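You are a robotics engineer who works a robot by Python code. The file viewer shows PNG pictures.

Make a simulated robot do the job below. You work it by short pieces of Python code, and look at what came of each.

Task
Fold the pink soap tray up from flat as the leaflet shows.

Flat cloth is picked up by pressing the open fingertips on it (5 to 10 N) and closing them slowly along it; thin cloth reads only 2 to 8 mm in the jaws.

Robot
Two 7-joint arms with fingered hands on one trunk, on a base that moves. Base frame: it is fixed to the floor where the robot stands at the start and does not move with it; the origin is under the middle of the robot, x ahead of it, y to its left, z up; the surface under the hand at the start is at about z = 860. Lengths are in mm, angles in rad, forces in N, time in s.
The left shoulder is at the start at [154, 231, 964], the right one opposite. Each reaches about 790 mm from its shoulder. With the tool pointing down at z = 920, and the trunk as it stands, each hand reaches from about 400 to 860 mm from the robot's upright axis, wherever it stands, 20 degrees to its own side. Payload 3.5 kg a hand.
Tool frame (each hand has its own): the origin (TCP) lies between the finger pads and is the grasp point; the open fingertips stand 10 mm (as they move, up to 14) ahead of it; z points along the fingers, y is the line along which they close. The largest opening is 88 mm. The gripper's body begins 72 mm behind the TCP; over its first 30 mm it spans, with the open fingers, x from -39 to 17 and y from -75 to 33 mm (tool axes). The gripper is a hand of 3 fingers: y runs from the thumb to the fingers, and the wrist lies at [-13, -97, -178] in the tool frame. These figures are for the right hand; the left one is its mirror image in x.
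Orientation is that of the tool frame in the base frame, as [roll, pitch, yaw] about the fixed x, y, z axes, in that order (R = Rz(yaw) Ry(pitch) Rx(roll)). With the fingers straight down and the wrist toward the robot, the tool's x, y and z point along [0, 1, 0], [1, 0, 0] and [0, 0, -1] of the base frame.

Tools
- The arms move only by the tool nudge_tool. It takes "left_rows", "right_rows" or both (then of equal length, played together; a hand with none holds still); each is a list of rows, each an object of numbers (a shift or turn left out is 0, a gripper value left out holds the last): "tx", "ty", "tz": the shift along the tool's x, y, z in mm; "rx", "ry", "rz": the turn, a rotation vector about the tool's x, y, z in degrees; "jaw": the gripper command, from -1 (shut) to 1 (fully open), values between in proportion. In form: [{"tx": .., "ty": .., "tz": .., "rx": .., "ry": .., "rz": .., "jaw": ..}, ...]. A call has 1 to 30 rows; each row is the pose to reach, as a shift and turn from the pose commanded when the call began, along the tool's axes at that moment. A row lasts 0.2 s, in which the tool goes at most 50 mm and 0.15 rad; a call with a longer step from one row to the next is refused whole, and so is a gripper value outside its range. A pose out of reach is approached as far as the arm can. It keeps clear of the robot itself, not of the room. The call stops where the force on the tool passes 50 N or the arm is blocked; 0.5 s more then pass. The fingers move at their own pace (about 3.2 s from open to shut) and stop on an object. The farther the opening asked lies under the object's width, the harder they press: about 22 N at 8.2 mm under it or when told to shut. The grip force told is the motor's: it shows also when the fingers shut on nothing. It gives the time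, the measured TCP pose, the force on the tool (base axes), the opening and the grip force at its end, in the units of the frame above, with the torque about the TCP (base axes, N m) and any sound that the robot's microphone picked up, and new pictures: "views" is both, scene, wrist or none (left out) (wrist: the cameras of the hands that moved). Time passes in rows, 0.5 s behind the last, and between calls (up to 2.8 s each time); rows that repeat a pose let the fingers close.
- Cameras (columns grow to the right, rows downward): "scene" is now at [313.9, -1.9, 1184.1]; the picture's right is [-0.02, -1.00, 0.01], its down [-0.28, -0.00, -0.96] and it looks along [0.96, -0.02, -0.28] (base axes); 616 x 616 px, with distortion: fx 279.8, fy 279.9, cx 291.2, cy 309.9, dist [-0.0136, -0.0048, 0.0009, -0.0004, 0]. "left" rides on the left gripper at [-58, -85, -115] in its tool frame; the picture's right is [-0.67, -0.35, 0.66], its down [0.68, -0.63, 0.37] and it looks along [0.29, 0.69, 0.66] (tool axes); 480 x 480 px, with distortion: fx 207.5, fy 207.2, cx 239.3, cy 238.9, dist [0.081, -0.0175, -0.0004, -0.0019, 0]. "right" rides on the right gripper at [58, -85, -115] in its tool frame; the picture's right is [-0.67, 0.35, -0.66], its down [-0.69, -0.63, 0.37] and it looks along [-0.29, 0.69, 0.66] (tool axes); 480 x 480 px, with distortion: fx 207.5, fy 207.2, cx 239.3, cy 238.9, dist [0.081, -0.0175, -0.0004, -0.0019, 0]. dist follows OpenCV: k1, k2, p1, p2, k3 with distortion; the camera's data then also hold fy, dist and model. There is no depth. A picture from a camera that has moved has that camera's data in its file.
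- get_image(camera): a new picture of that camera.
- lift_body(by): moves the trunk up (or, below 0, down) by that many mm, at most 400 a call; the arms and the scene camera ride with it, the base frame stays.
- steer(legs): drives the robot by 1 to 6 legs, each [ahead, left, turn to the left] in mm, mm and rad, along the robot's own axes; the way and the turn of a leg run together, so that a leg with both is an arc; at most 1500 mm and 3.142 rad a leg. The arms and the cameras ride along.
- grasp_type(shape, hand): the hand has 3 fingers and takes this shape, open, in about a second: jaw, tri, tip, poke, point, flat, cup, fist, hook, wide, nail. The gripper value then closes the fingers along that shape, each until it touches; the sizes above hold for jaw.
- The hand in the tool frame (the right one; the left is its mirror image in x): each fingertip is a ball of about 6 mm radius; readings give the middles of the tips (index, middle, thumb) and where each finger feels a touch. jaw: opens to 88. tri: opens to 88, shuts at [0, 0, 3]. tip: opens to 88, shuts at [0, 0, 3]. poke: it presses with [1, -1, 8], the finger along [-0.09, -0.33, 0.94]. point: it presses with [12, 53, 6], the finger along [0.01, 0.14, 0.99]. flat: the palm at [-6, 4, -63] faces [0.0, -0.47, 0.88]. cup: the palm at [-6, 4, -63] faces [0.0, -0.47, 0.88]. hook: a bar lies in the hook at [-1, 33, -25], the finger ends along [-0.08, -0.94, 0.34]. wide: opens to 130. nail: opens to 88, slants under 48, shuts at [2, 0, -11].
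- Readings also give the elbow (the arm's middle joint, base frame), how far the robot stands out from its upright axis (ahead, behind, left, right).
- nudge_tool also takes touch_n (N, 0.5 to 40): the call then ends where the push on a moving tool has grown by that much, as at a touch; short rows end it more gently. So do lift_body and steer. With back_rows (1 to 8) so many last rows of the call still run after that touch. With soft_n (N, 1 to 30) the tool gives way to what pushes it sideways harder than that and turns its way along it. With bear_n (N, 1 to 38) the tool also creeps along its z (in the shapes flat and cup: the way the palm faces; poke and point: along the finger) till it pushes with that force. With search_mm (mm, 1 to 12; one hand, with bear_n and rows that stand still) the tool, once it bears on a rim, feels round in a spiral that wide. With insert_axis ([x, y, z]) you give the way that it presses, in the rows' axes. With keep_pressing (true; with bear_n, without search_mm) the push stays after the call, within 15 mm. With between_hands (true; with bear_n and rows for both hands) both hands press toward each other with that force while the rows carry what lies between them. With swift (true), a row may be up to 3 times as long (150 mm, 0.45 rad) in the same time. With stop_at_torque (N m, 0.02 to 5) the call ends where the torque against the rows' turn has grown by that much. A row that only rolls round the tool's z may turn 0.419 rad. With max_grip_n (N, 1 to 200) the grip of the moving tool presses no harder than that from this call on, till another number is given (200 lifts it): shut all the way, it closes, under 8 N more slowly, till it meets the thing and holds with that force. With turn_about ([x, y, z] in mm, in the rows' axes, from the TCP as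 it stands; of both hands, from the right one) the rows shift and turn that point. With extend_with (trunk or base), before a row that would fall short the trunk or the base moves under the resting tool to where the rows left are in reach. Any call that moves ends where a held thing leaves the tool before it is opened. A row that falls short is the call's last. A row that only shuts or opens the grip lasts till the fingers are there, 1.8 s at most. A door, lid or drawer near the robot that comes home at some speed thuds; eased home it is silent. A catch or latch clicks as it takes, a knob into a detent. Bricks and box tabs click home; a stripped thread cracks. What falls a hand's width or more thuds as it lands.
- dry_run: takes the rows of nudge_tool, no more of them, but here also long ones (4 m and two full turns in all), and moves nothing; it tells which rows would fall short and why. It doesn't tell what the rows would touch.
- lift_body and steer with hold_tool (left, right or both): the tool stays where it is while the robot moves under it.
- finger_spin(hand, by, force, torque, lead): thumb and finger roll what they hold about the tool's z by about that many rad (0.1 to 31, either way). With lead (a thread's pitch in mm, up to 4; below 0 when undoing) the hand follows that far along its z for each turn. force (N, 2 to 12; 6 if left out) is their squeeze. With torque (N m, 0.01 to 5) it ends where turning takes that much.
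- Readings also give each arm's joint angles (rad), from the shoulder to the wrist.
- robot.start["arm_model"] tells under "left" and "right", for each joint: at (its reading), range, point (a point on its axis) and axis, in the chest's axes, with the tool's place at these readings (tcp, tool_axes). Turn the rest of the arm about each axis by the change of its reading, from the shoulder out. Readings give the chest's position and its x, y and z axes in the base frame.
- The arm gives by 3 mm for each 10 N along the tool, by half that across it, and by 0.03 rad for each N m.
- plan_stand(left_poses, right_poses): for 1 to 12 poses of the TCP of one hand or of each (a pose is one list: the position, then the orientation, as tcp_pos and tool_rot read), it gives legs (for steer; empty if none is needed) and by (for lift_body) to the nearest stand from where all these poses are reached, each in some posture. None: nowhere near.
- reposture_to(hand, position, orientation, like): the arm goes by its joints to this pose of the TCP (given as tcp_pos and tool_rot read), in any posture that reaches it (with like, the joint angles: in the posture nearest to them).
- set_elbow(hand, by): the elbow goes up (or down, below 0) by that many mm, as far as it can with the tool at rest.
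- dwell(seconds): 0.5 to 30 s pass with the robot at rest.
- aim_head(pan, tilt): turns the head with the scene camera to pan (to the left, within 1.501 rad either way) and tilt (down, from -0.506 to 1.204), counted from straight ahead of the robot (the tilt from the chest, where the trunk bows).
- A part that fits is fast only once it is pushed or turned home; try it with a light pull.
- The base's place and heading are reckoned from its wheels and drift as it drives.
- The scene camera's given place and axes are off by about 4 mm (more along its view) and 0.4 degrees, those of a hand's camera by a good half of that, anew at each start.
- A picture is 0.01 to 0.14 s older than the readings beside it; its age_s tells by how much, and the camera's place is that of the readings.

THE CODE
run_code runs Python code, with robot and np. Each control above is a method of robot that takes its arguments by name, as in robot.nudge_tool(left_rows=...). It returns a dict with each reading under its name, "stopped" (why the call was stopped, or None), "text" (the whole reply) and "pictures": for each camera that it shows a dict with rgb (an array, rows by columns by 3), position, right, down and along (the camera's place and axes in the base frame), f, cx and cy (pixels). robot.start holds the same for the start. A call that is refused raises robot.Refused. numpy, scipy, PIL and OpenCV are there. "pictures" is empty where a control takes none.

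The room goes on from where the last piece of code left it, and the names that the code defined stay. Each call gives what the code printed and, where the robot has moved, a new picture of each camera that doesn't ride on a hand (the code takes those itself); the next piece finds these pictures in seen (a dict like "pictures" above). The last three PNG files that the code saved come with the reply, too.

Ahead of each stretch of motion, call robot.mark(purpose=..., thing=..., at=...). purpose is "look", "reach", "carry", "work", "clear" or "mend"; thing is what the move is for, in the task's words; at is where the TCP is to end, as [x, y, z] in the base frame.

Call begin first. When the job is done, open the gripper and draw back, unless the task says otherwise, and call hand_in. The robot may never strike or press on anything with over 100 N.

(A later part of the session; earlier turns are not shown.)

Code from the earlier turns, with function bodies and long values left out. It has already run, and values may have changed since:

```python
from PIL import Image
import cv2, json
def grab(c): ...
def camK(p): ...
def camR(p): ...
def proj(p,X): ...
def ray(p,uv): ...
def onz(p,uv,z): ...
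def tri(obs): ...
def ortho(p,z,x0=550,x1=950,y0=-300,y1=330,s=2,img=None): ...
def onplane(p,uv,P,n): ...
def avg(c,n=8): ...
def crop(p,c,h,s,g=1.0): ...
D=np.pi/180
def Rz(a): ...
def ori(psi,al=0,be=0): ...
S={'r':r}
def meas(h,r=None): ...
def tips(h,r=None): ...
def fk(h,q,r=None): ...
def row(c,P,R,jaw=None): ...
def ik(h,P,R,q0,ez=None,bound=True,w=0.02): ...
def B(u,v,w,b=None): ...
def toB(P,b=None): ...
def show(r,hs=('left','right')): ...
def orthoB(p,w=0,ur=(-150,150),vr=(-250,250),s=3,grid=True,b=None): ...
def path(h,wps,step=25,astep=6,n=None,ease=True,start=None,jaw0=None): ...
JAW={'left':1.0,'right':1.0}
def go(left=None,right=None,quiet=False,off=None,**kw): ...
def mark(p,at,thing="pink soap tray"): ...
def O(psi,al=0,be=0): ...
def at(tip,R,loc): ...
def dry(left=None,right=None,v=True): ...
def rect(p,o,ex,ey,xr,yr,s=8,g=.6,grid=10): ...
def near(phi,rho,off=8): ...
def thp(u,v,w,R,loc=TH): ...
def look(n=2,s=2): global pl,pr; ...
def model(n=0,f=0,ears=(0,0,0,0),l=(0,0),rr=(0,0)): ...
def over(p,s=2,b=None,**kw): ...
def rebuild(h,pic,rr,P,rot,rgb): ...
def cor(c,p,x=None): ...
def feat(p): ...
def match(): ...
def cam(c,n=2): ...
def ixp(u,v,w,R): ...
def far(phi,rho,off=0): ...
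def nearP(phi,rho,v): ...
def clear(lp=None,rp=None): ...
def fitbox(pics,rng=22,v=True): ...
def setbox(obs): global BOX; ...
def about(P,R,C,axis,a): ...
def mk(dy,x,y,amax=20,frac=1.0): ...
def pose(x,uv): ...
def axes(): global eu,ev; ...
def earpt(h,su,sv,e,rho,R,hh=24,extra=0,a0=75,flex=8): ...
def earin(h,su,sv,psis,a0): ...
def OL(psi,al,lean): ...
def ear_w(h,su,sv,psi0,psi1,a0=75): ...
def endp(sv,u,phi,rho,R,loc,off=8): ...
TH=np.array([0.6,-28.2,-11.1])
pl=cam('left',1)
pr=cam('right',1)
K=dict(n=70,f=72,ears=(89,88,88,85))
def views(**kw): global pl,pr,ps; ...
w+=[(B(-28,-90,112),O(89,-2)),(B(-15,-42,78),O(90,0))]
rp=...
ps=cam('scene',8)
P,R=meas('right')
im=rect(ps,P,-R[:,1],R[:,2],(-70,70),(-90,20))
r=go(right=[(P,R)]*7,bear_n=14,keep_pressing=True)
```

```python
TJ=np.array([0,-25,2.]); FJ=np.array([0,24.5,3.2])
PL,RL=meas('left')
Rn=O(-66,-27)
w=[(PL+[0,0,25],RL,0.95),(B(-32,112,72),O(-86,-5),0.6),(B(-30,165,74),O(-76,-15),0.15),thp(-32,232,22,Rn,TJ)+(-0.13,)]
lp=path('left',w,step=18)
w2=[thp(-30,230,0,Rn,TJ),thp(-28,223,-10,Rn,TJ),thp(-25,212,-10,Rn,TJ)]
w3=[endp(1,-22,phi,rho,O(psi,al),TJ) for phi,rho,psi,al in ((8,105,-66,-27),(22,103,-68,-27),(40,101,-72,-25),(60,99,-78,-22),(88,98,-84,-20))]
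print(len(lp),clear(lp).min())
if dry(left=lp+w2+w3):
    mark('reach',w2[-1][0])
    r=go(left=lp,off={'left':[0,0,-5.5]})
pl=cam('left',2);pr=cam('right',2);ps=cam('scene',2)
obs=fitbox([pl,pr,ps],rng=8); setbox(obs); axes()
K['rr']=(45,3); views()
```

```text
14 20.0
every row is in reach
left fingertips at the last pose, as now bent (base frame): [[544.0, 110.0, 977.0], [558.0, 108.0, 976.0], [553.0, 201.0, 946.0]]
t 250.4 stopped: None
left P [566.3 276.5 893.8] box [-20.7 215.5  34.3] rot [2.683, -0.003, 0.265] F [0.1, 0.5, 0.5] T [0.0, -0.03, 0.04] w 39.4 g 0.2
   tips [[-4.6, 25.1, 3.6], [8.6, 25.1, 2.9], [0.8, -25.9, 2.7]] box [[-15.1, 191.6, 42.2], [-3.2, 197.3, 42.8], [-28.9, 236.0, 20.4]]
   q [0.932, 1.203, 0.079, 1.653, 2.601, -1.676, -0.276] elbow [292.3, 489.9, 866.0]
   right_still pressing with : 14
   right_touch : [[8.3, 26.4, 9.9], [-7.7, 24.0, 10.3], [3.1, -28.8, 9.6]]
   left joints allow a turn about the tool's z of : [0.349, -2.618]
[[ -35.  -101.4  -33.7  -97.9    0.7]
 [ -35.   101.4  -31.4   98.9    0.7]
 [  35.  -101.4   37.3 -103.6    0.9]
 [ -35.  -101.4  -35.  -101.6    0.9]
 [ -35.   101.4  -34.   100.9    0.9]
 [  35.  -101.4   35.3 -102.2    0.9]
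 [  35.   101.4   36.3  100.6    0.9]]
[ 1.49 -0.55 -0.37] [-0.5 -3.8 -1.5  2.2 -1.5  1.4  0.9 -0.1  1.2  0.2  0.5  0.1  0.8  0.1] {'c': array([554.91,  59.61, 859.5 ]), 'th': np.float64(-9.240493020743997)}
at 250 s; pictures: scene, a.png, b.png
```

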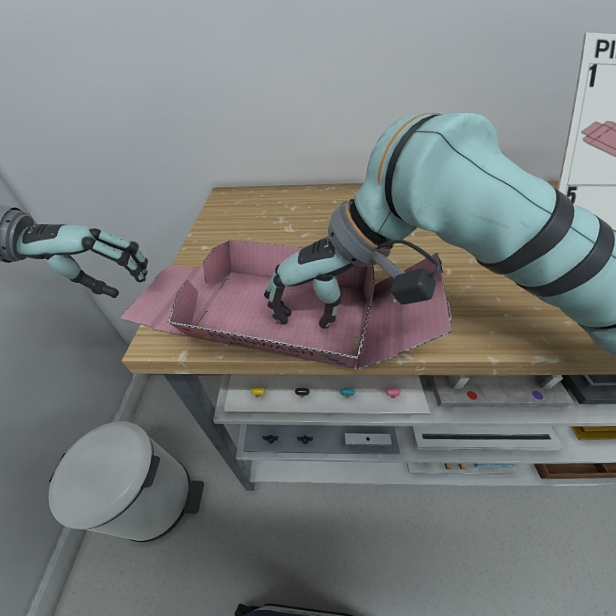

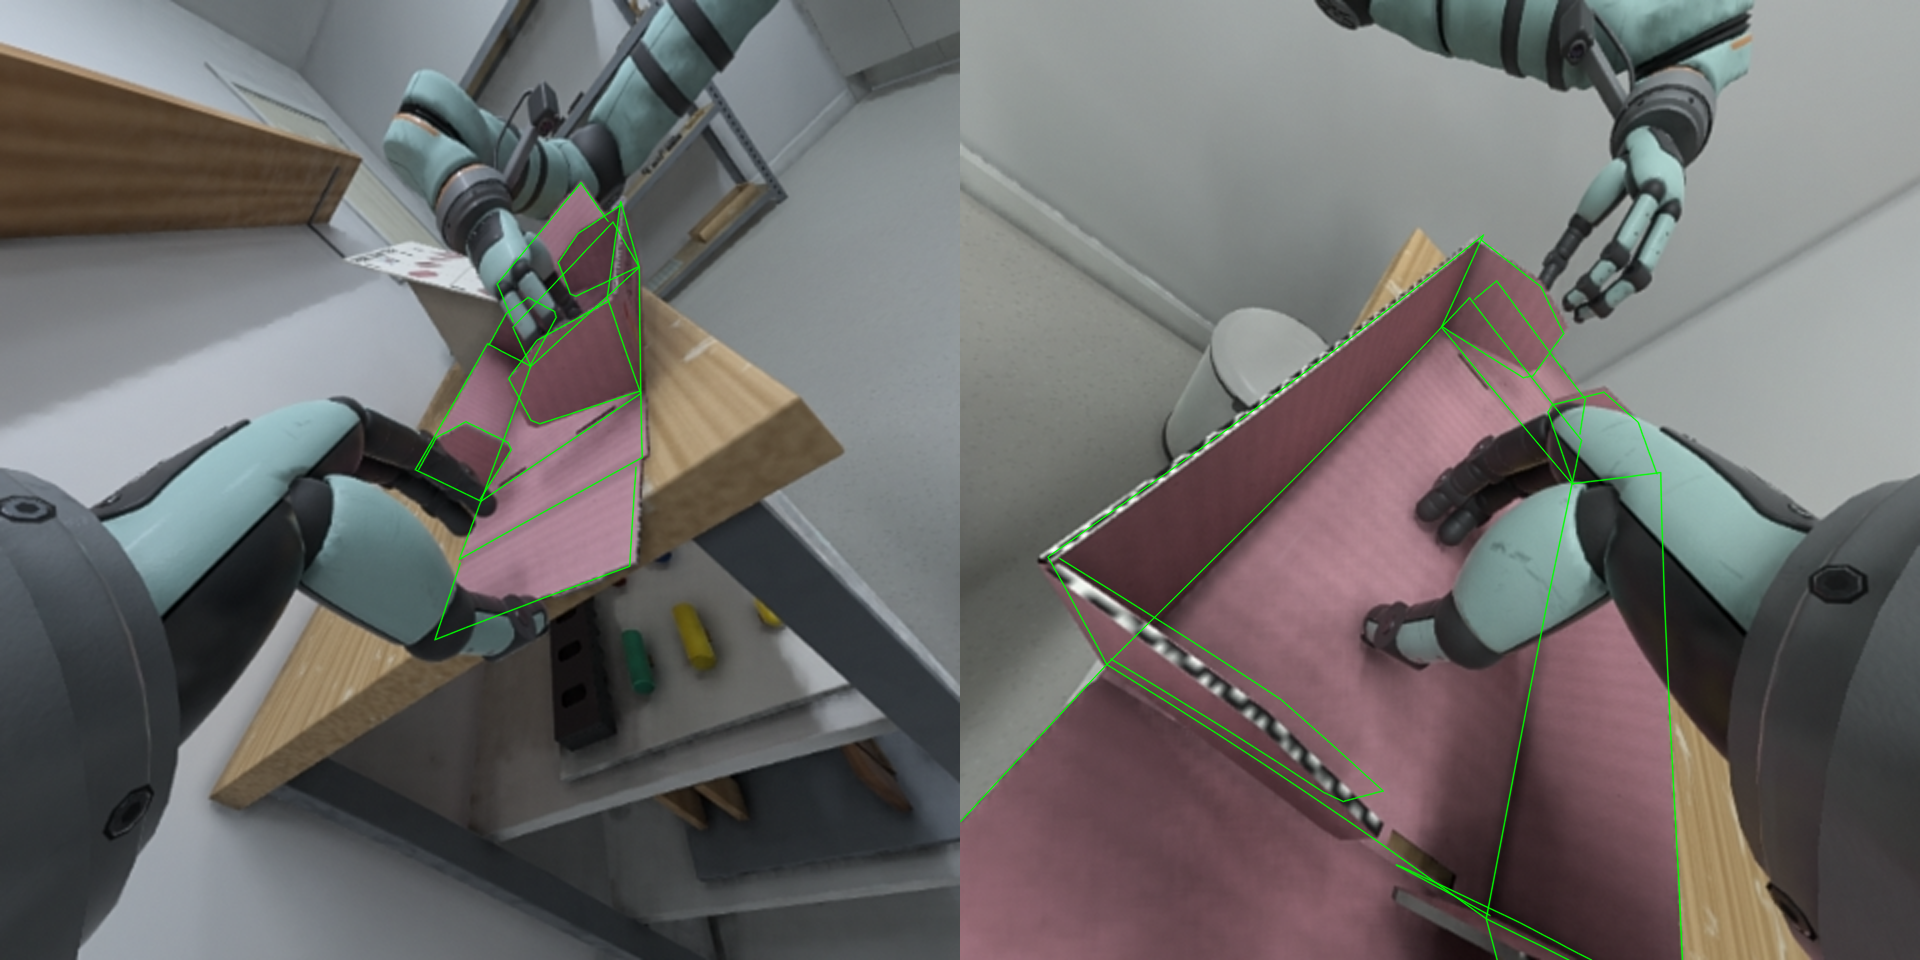

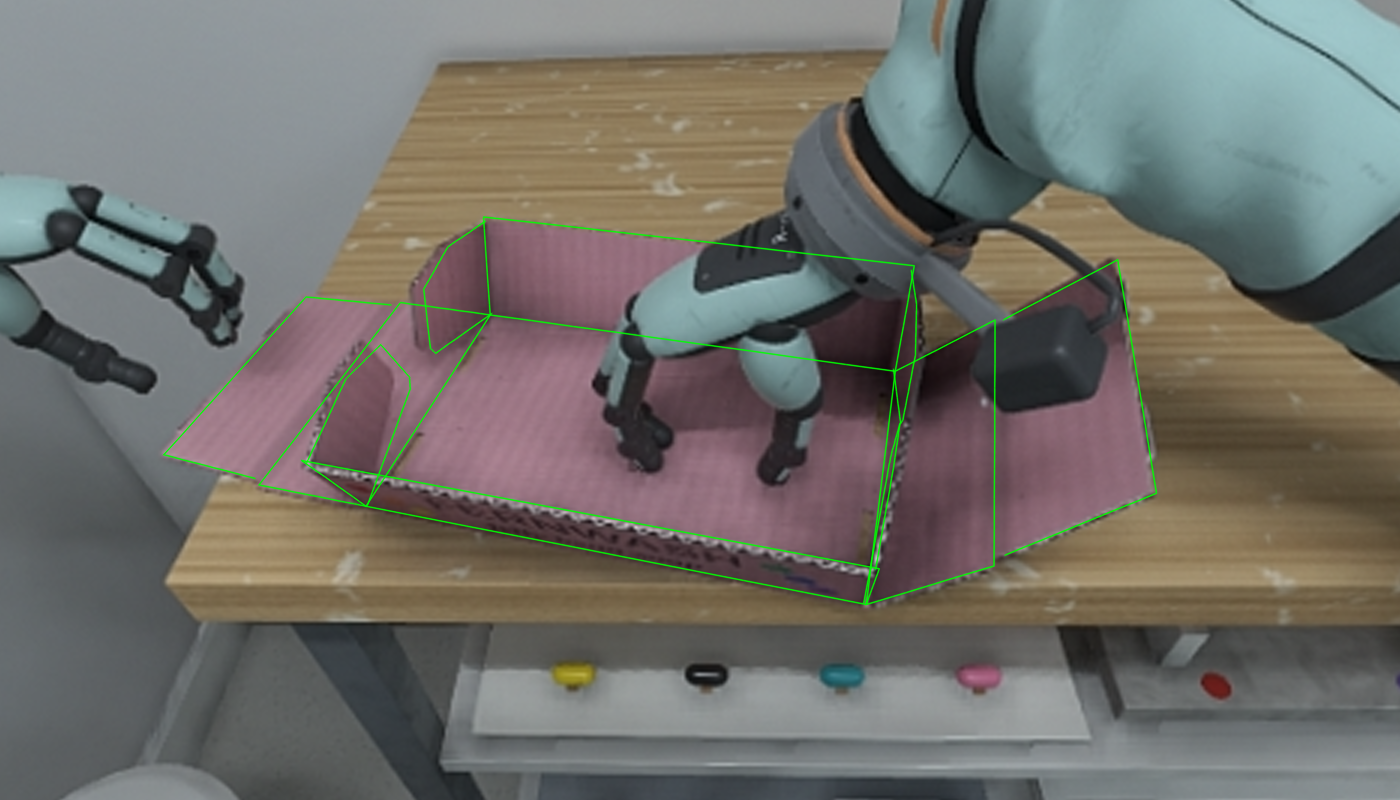

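```python
TJ=np.array([0.5,-25.7,2.4]); Rn=O(-66,-28)
w2=[thp(-29,231,0,Rn,TJ),thp(-28,224,-10,Rn,TJ),thp(-25,213,-10.5,Rn,TJ)]
w3=[endp(1,u,phi,rho,O(psi,al),TJ,off) for u,phi,rho,psi,al,off in ((-24,7,105,-66,-28,10),(-22,22,103,-68,-27,9),(-20,40,101,-72,-25,8))]
lp=path('left',w2,step=9)+path('left',w3,step=12,start=w2[-1])
mark('work',endp(1,-10,98,97,O(-86,-20),TJ)[0])
r=go(left=lp)
views(l=(36,9))
```

```text
t 253.9 stopped: None
left P [567.7 226.3 931.9] box [-14.1 166.6  72.4] rot [2.701, 0.007, 0.156] F [0.1, 0.7, -1.0] T [-0.03, 0.01, 0.02] w 38.0 g 0.3
   tips [[-4.6, 25.1, 3.6], [8.6, 25.1, 2.9], [-0.2, -26.1, 1.9]] box [[-10.9, 142.1, 79.9], [1.6, 146.5, 80.4], [-21.5, 188.1, 59.6]]
   q [1.175, 1.183, -0.093, 1.641, 2.642, -1.714, -0.178] elbow [335.0, 470.7, 892.4]
   left_touch : [None, None, [-1.1, -20.9, -1.3]]
   right_still pressing with : 14
   right_touch : [[7.6, 26.5, 10.9], [-7.0, 24.9, 9.2], [3.1, -29.1, 10.2]]
   left joints allow a turn about the tool's z of : [0.349, -2.618]
at 254 s; pictures: scene, a.png, b.png
```

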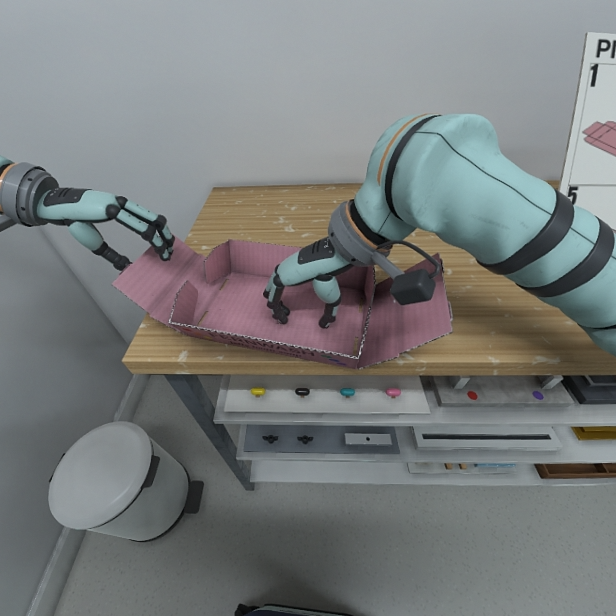

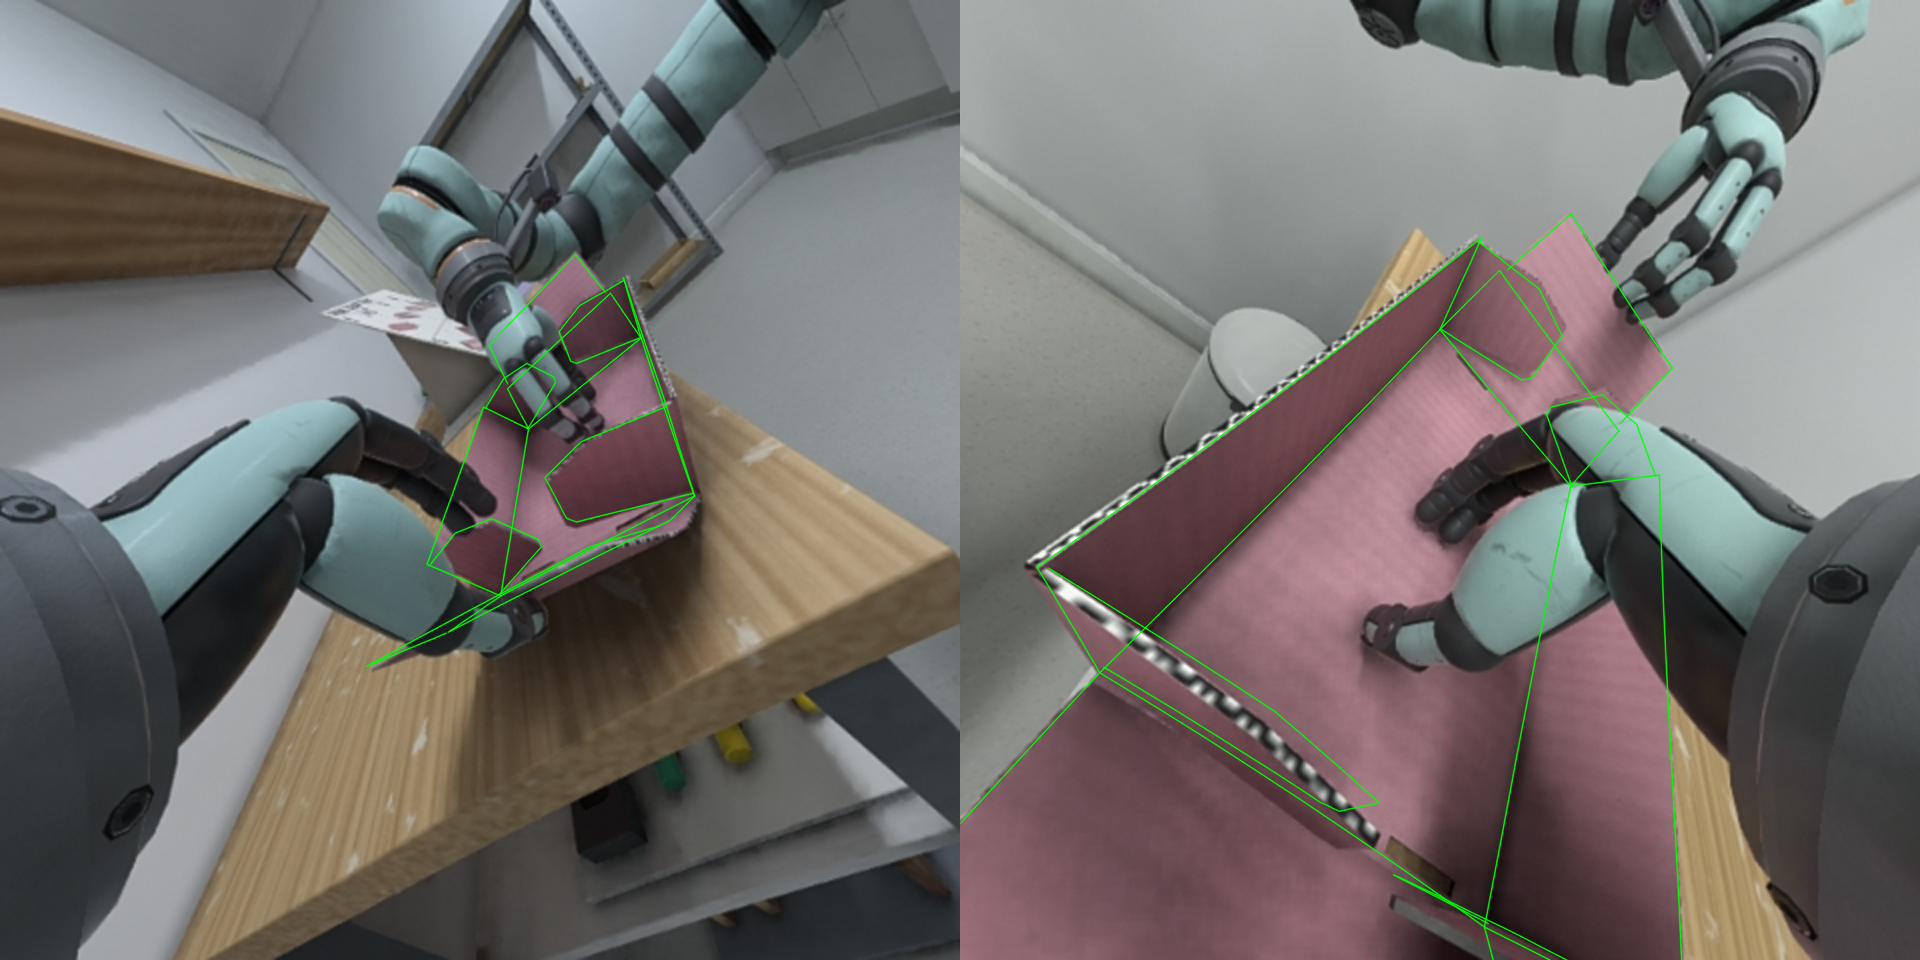

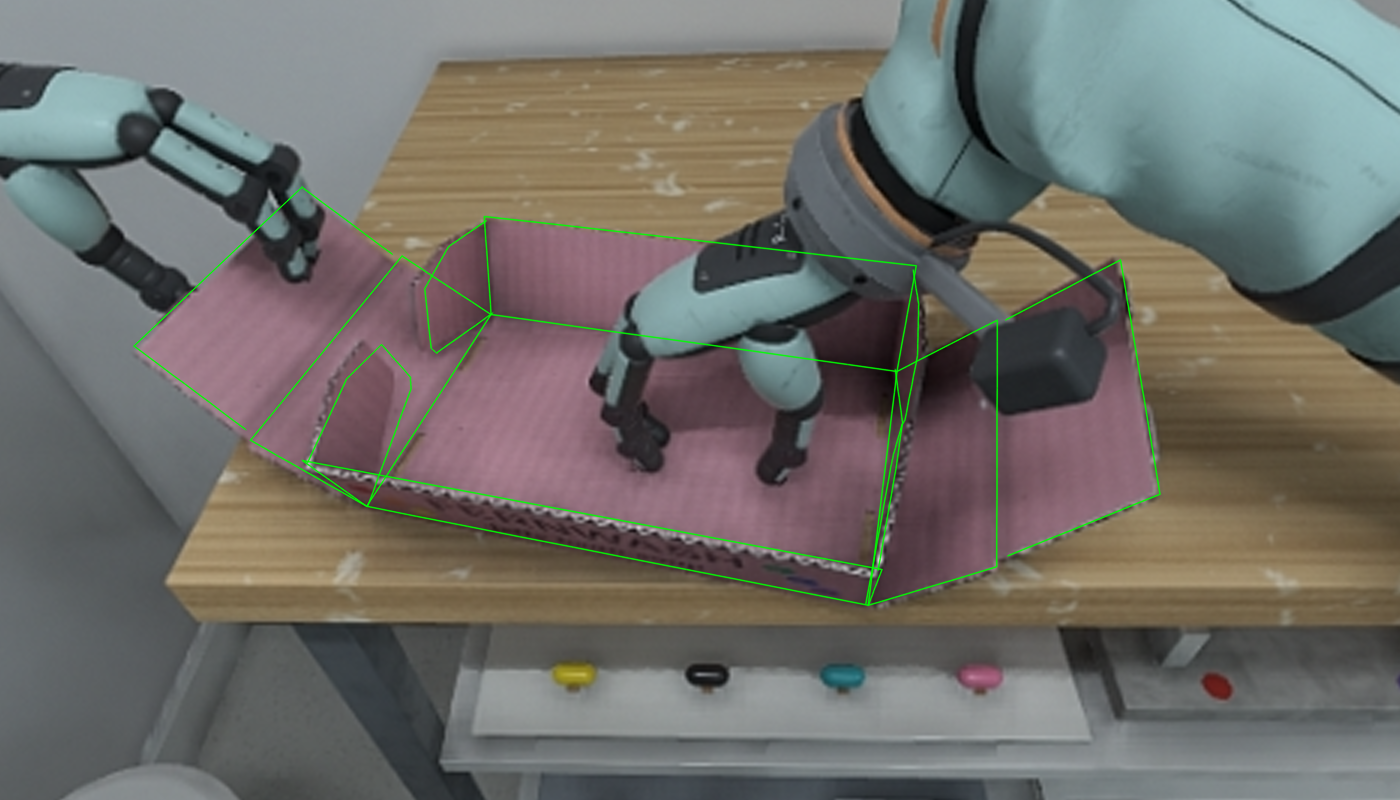

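```python
def inner(sv,u,beta,rho,R,loc,off=7.5):
    b=beta*D; hs=105-4*np.sin(b/2); hw=54+4*np.cos(b/2)
    return thp(u,sv*(hs-rho*np.sin(b)+off*np.cos(b)),hw+rho*np.cos(b)+off*np.sin(b),R,loc)
w=[endp(1,u,phi,rho,O(psi,al),TJ) for u,phi,rho,psi,al in ((-17,60,99,-77,-22),(-14,80,97,-82,-18),(-12,99,96,-85,-14))]
w+=[inner(1,-11,b,37,O(-86,al),TJ) for b,al in ((40,-12),(62,-10))]
lp=path('left',w,step=12)
print(len(lp),clear(lp))
if dry(left=lp) and clear(lp).min()>8:
    mark('work',w[-1][0])
    r=go(left=lp)
views(l=(92,58))
```

```text
14 [ 97.  94.  88.  80.  71.  61.  53.  43.  33.  23.  12.   1.  -6. -13.]
every row is in reach
left fingertips at the last pose, as now bent (base frame): [[545.0, 84.0, 950.0], [559.0, 82.0, 950.0], [555.0, 133.0, 942.0]]
at 254 s; pictures: scene, a.png, b.png
```

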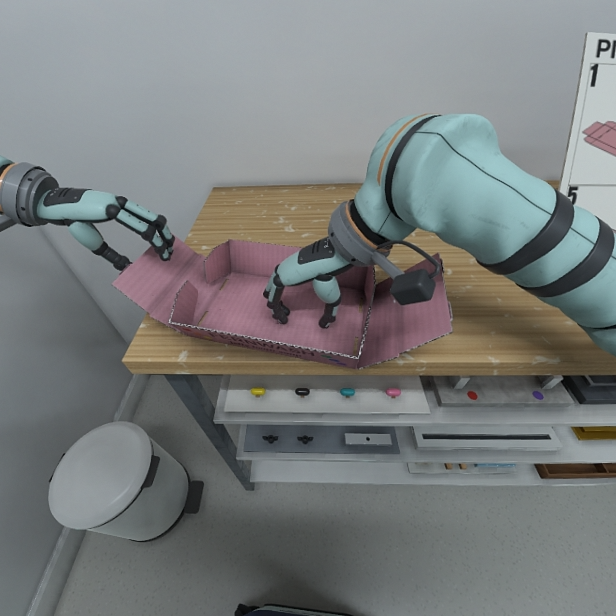

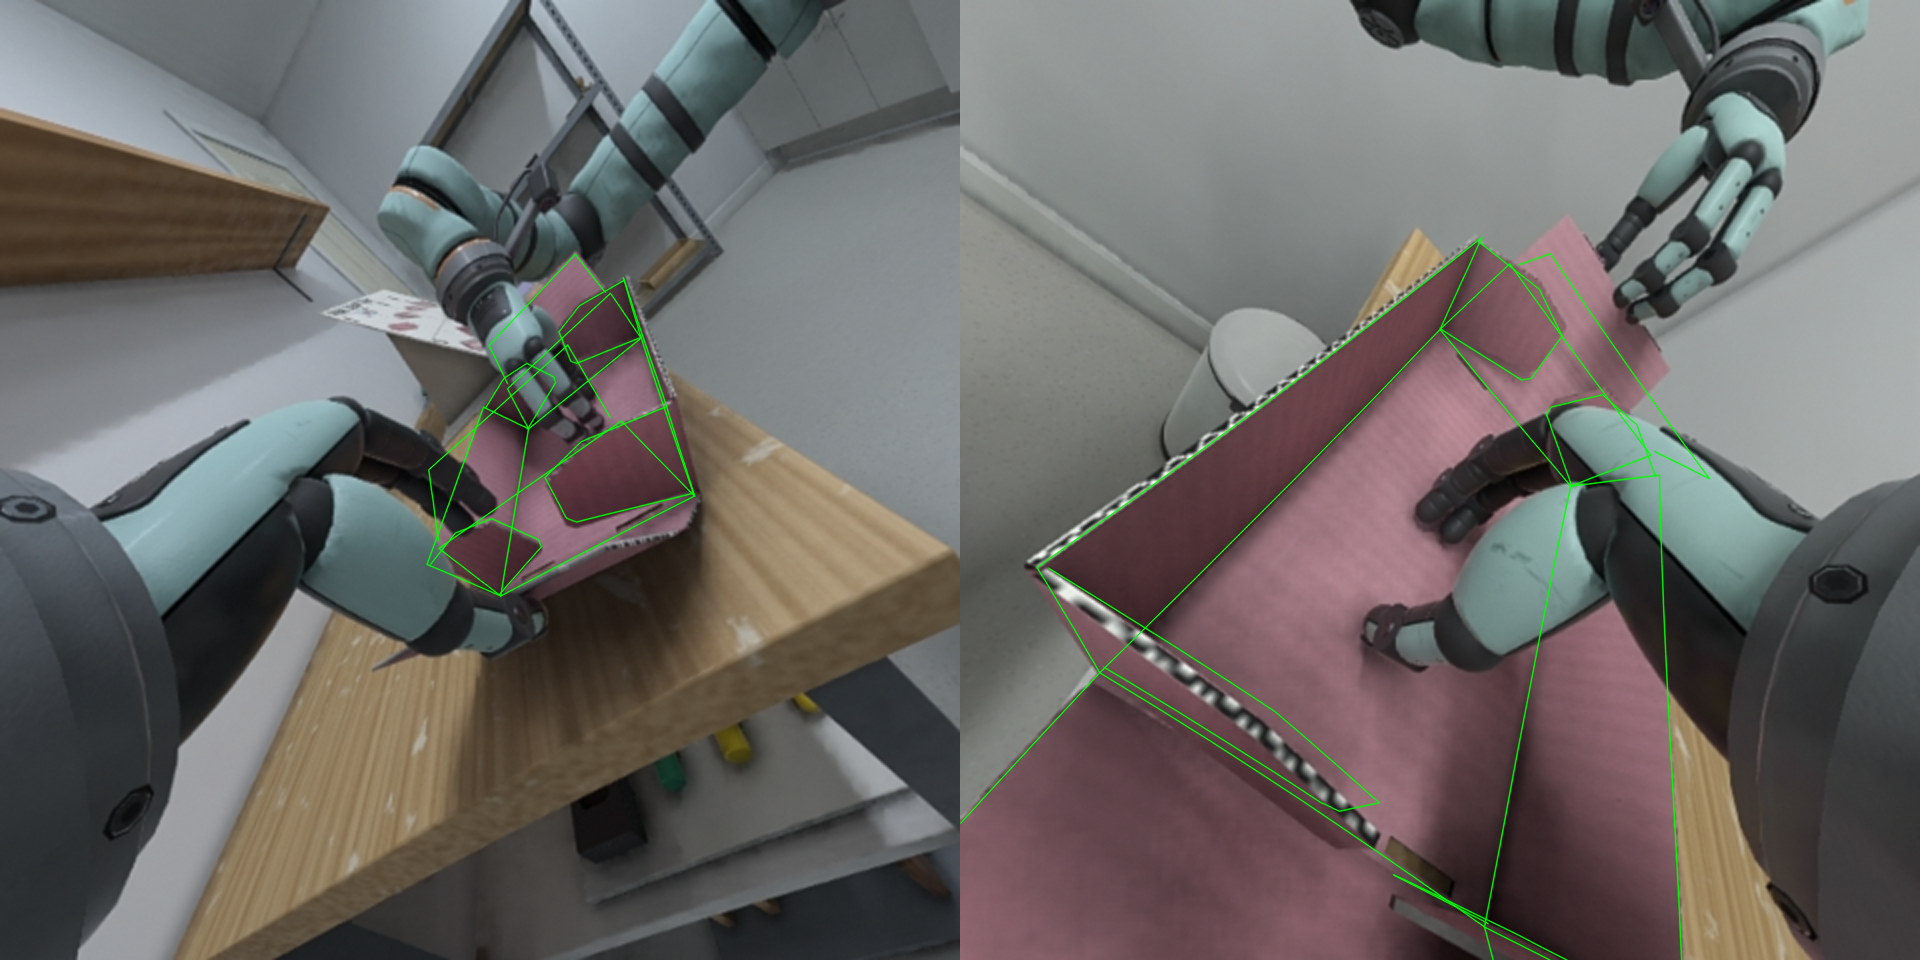

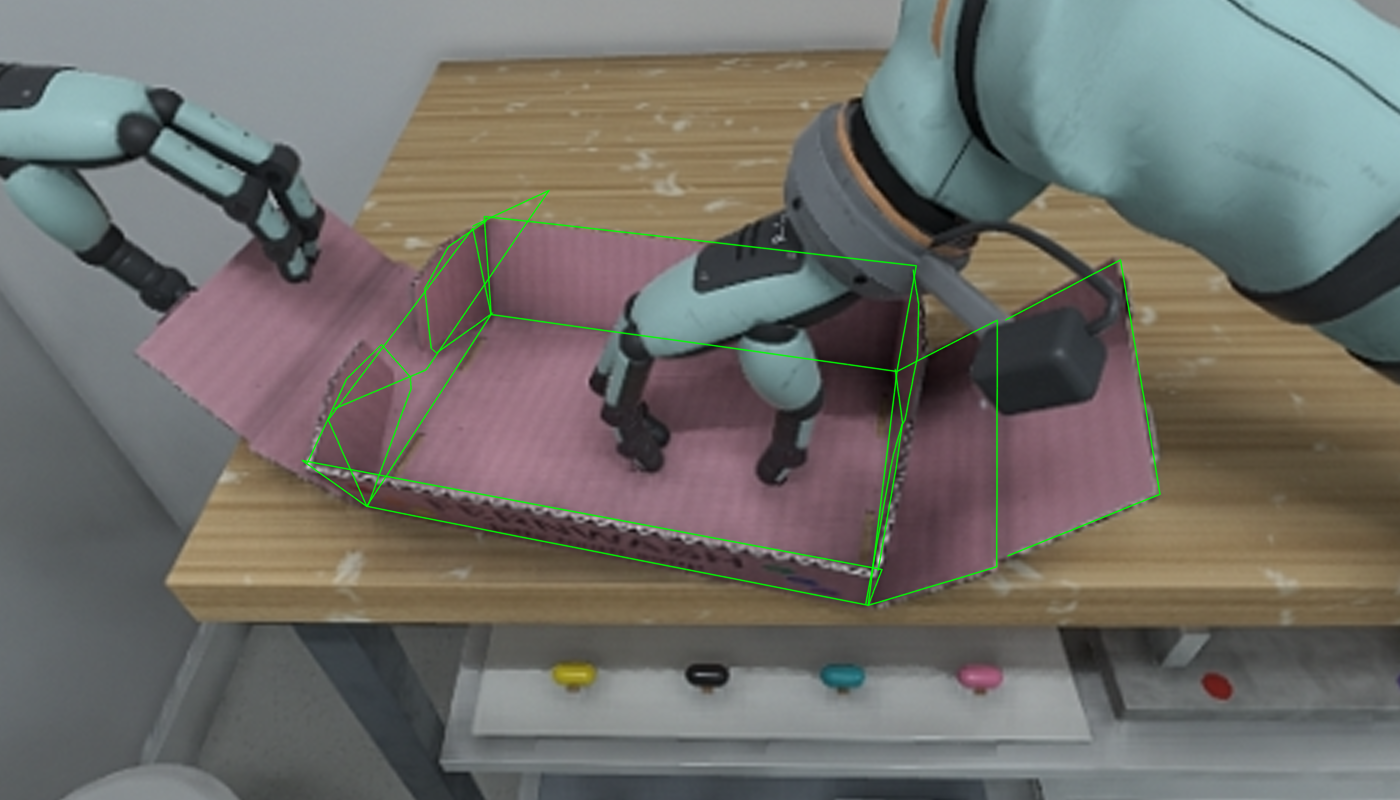

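```python
lp=path('left',w[:3],step=14)
mark('work',w[2][0])
r=go(left=lp); ps1=cam('scene',1); pr1=cam('right',1)
FJ=np.array([2,25.1,3.2])
w=[endp(1,u,phi,rho,O(psi,al),TJ) for u,phi,rho,psi,al in ((-12,80,98,-85,-16),(-11,60,101,-85,-18),(-10,45,108,-85,-20))]
w+=[thp(-6,180,96,O(-86,-20),FJ),thp(-6,203,82,O(-86,-20),FJ),thp(-6,203,62,O(-86,-20),FJ)]
lp=path('left',w,step=18)
print(len(lp),[toB(x[0]+x[1]@FJ).round() for x in w])
if dry(left=lp):
    mark('reach',w[-1][0]); r=go(left=lp)
views(l=(45,3))
Image.fromarray(np.hstack([over(ps1,s=3,l=(91,17),**K)[400:1360,200:1300],over(pr1,l=(91,17),**K)])).save('c.png')
```

```text
t 256.4 stopped: None
left P [556.3 132.1 966.5] box [-10.3  71.8 107. ] rot [2.9, -0.003, -0.08] F [-0.2, 0.6, -0.6] T [0.01, -0.01, 0.0] w 38.6 g 0.0
   tips [[-4.6, 25.1, 3.6], [8.6, 25.1, 2.9], [0.7, -25.9, 2.2]] box [[-12.8, 46.2, 109.5], [0.3, 47.5, 110.2], [-11.5, 96.4, 98.7]]
   q [1.607, 1.04, -0.422, 1.58, 2.679, -1.895, -0.01] elbow [397.6, 409.6, 941.1]
   left_touch : [None, None, [-0.6, -20.9, 5.4]]
   right_still pressing with : 14
   right_touch : [[8.4, 27.7, 10.8], [-6.1, 23.8, 9.5], [2.9, -28.6, 9.7]]
   left joints allow a turn about the tool's z of : [0.175, -2.967]
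13 [array([ -6.,  81., 109.]), array([ -5., 114.,  99.]), array([ -4., 139.,  88.]), array([ -6., 180.,  96.]), array([ -6., 203.,  82.]), array([ -6., 203.,  62.])]
left hand would fall short: row 8, 9, 10, 11, 12, 13 (row 8: joint 5 at its end (1 is at the shoulder); short by 3.0 mm and 0.0 rad; another posture of the arm reaches the last pose; with extend_with the robot looks for a place from which the rows are in reach)
left fingertips at the last pose, as now bent (base frame): [[574.0, 262.0, 921.0], [588.0, 261.0, 921.0], [584.0, 310.0, 905.0]]
at 256 s; pictures: scene, a.png, b.png
```

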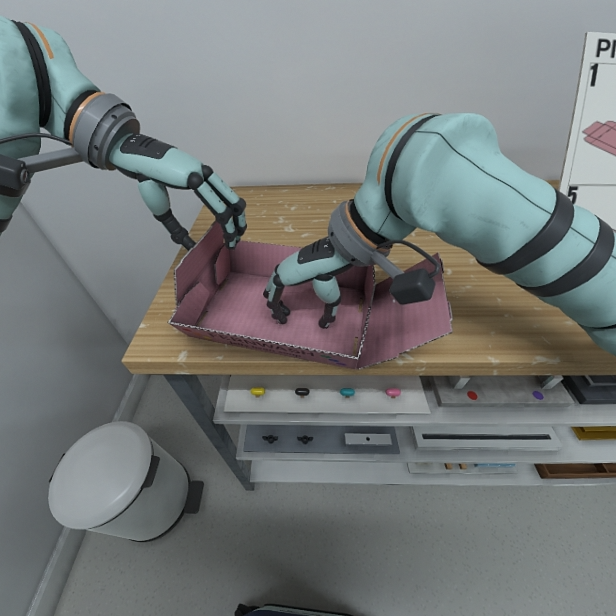

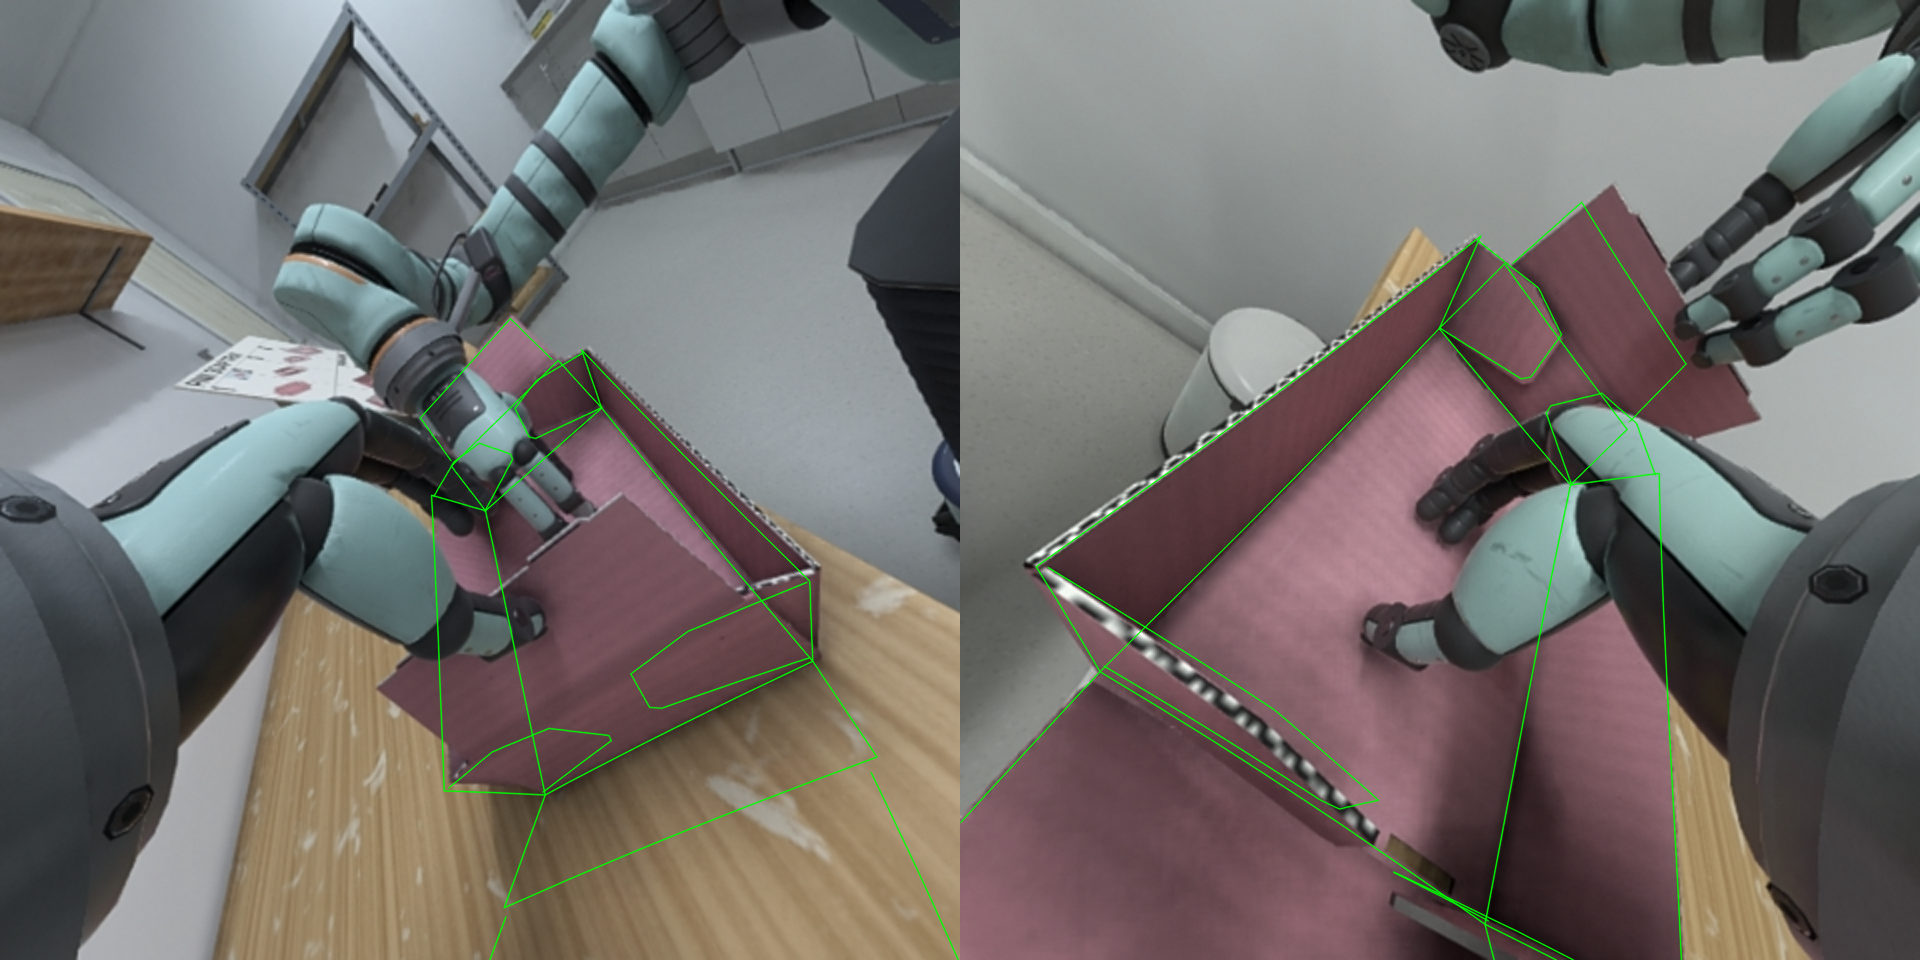

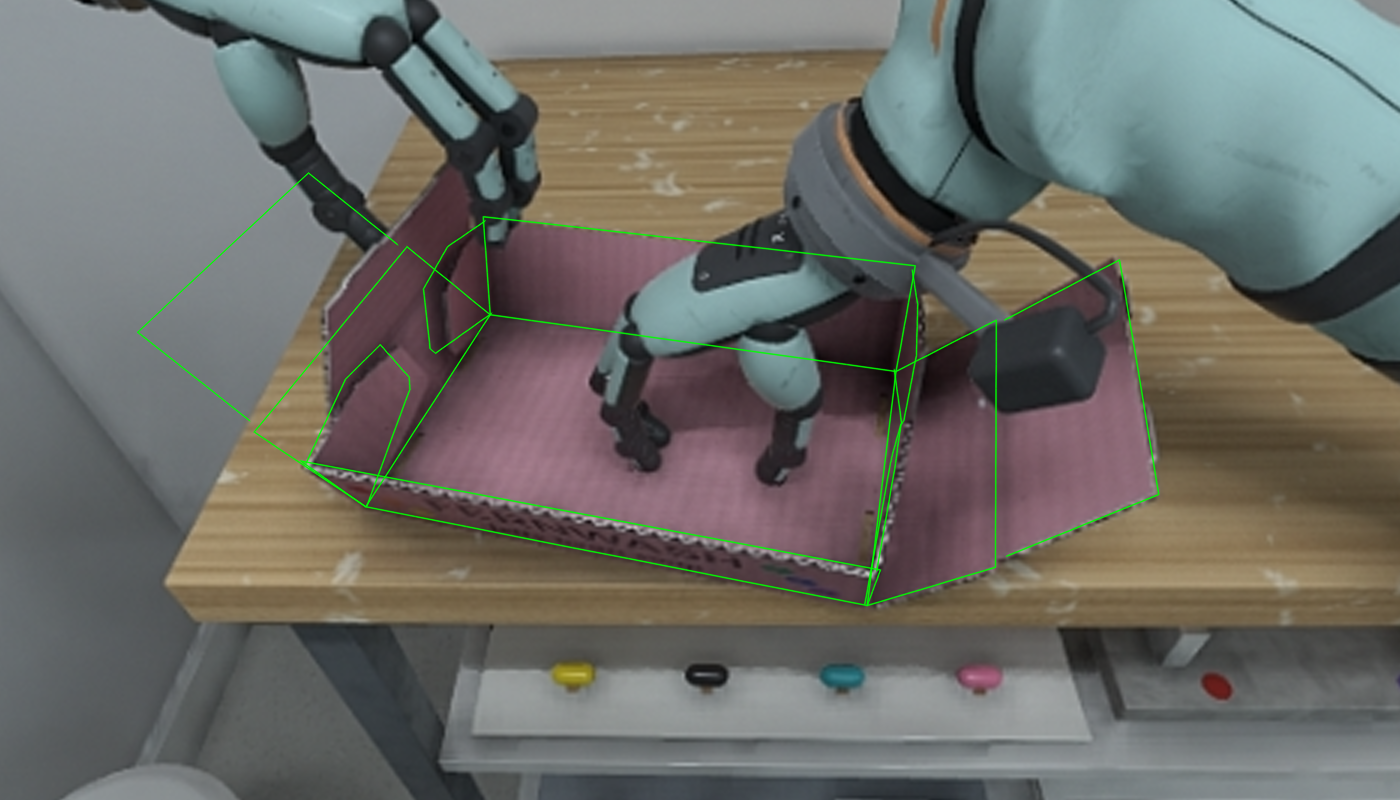

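```python
w=[endp(1,u,phi,rho,O(psi,al),TJ) for u,phi,rho,psi,al in ((-12,80,98,-82,-16),(-12,60,101,-79,-18),(-13,45,108,-77,-20))]
w+=[thp(-6,180,96,O(-74,-20),FJ),thp(-6,203,82,O(-72,-20),FJ),thp(-6,203,62,O(-72,-20),FJ)]
lp=path('left',w,step=18)
if dry(left=lp):
    mark('reach',w[-1][0]); r=go(left=lp)
views(l=(45,3))
```

```text
every row is in reach
left fingertips at the last pose, as now bent (base frame): [[574.0, 260.0, 921.0], [588.0, 263.0, 921.0], [573.0, 309.0, 905.0]]
t 259.5 stopped: None
left P [575.6 283.1 915.3] box [-15.5 223.9  55.8] rot [2.792, -0.001, 0.155] F [-0.5, 0.1, 0.0] T [0.0, 0.01, 0.0] w 38.5 g 0.1
   tips [[-4.6, 25.1, 3.6], [8.6, 25.1, 2.9], [0.1, -26.4, 2.9]] box [[-12.1, 198.9, 61.0], [0.3, 203.2, 61.7], [-22.8, 246.6, 44.0]]
   q [1.169, 1.269, -0.117, 1.503, 2.744, -1.868, -0.255] elbow [322.4, 483.9, 907.3]
   right_still pressing with : 14
   right_touch : [[8.7, 25.6, 9.8], [-6.6, 24.5, 9.4], [2.8, -29.0, 10.4]]
   left joints allow a turn about the tool's z of : [0.175, -2.618]
at 259 s; pictures: scene, a.png, b.png
```

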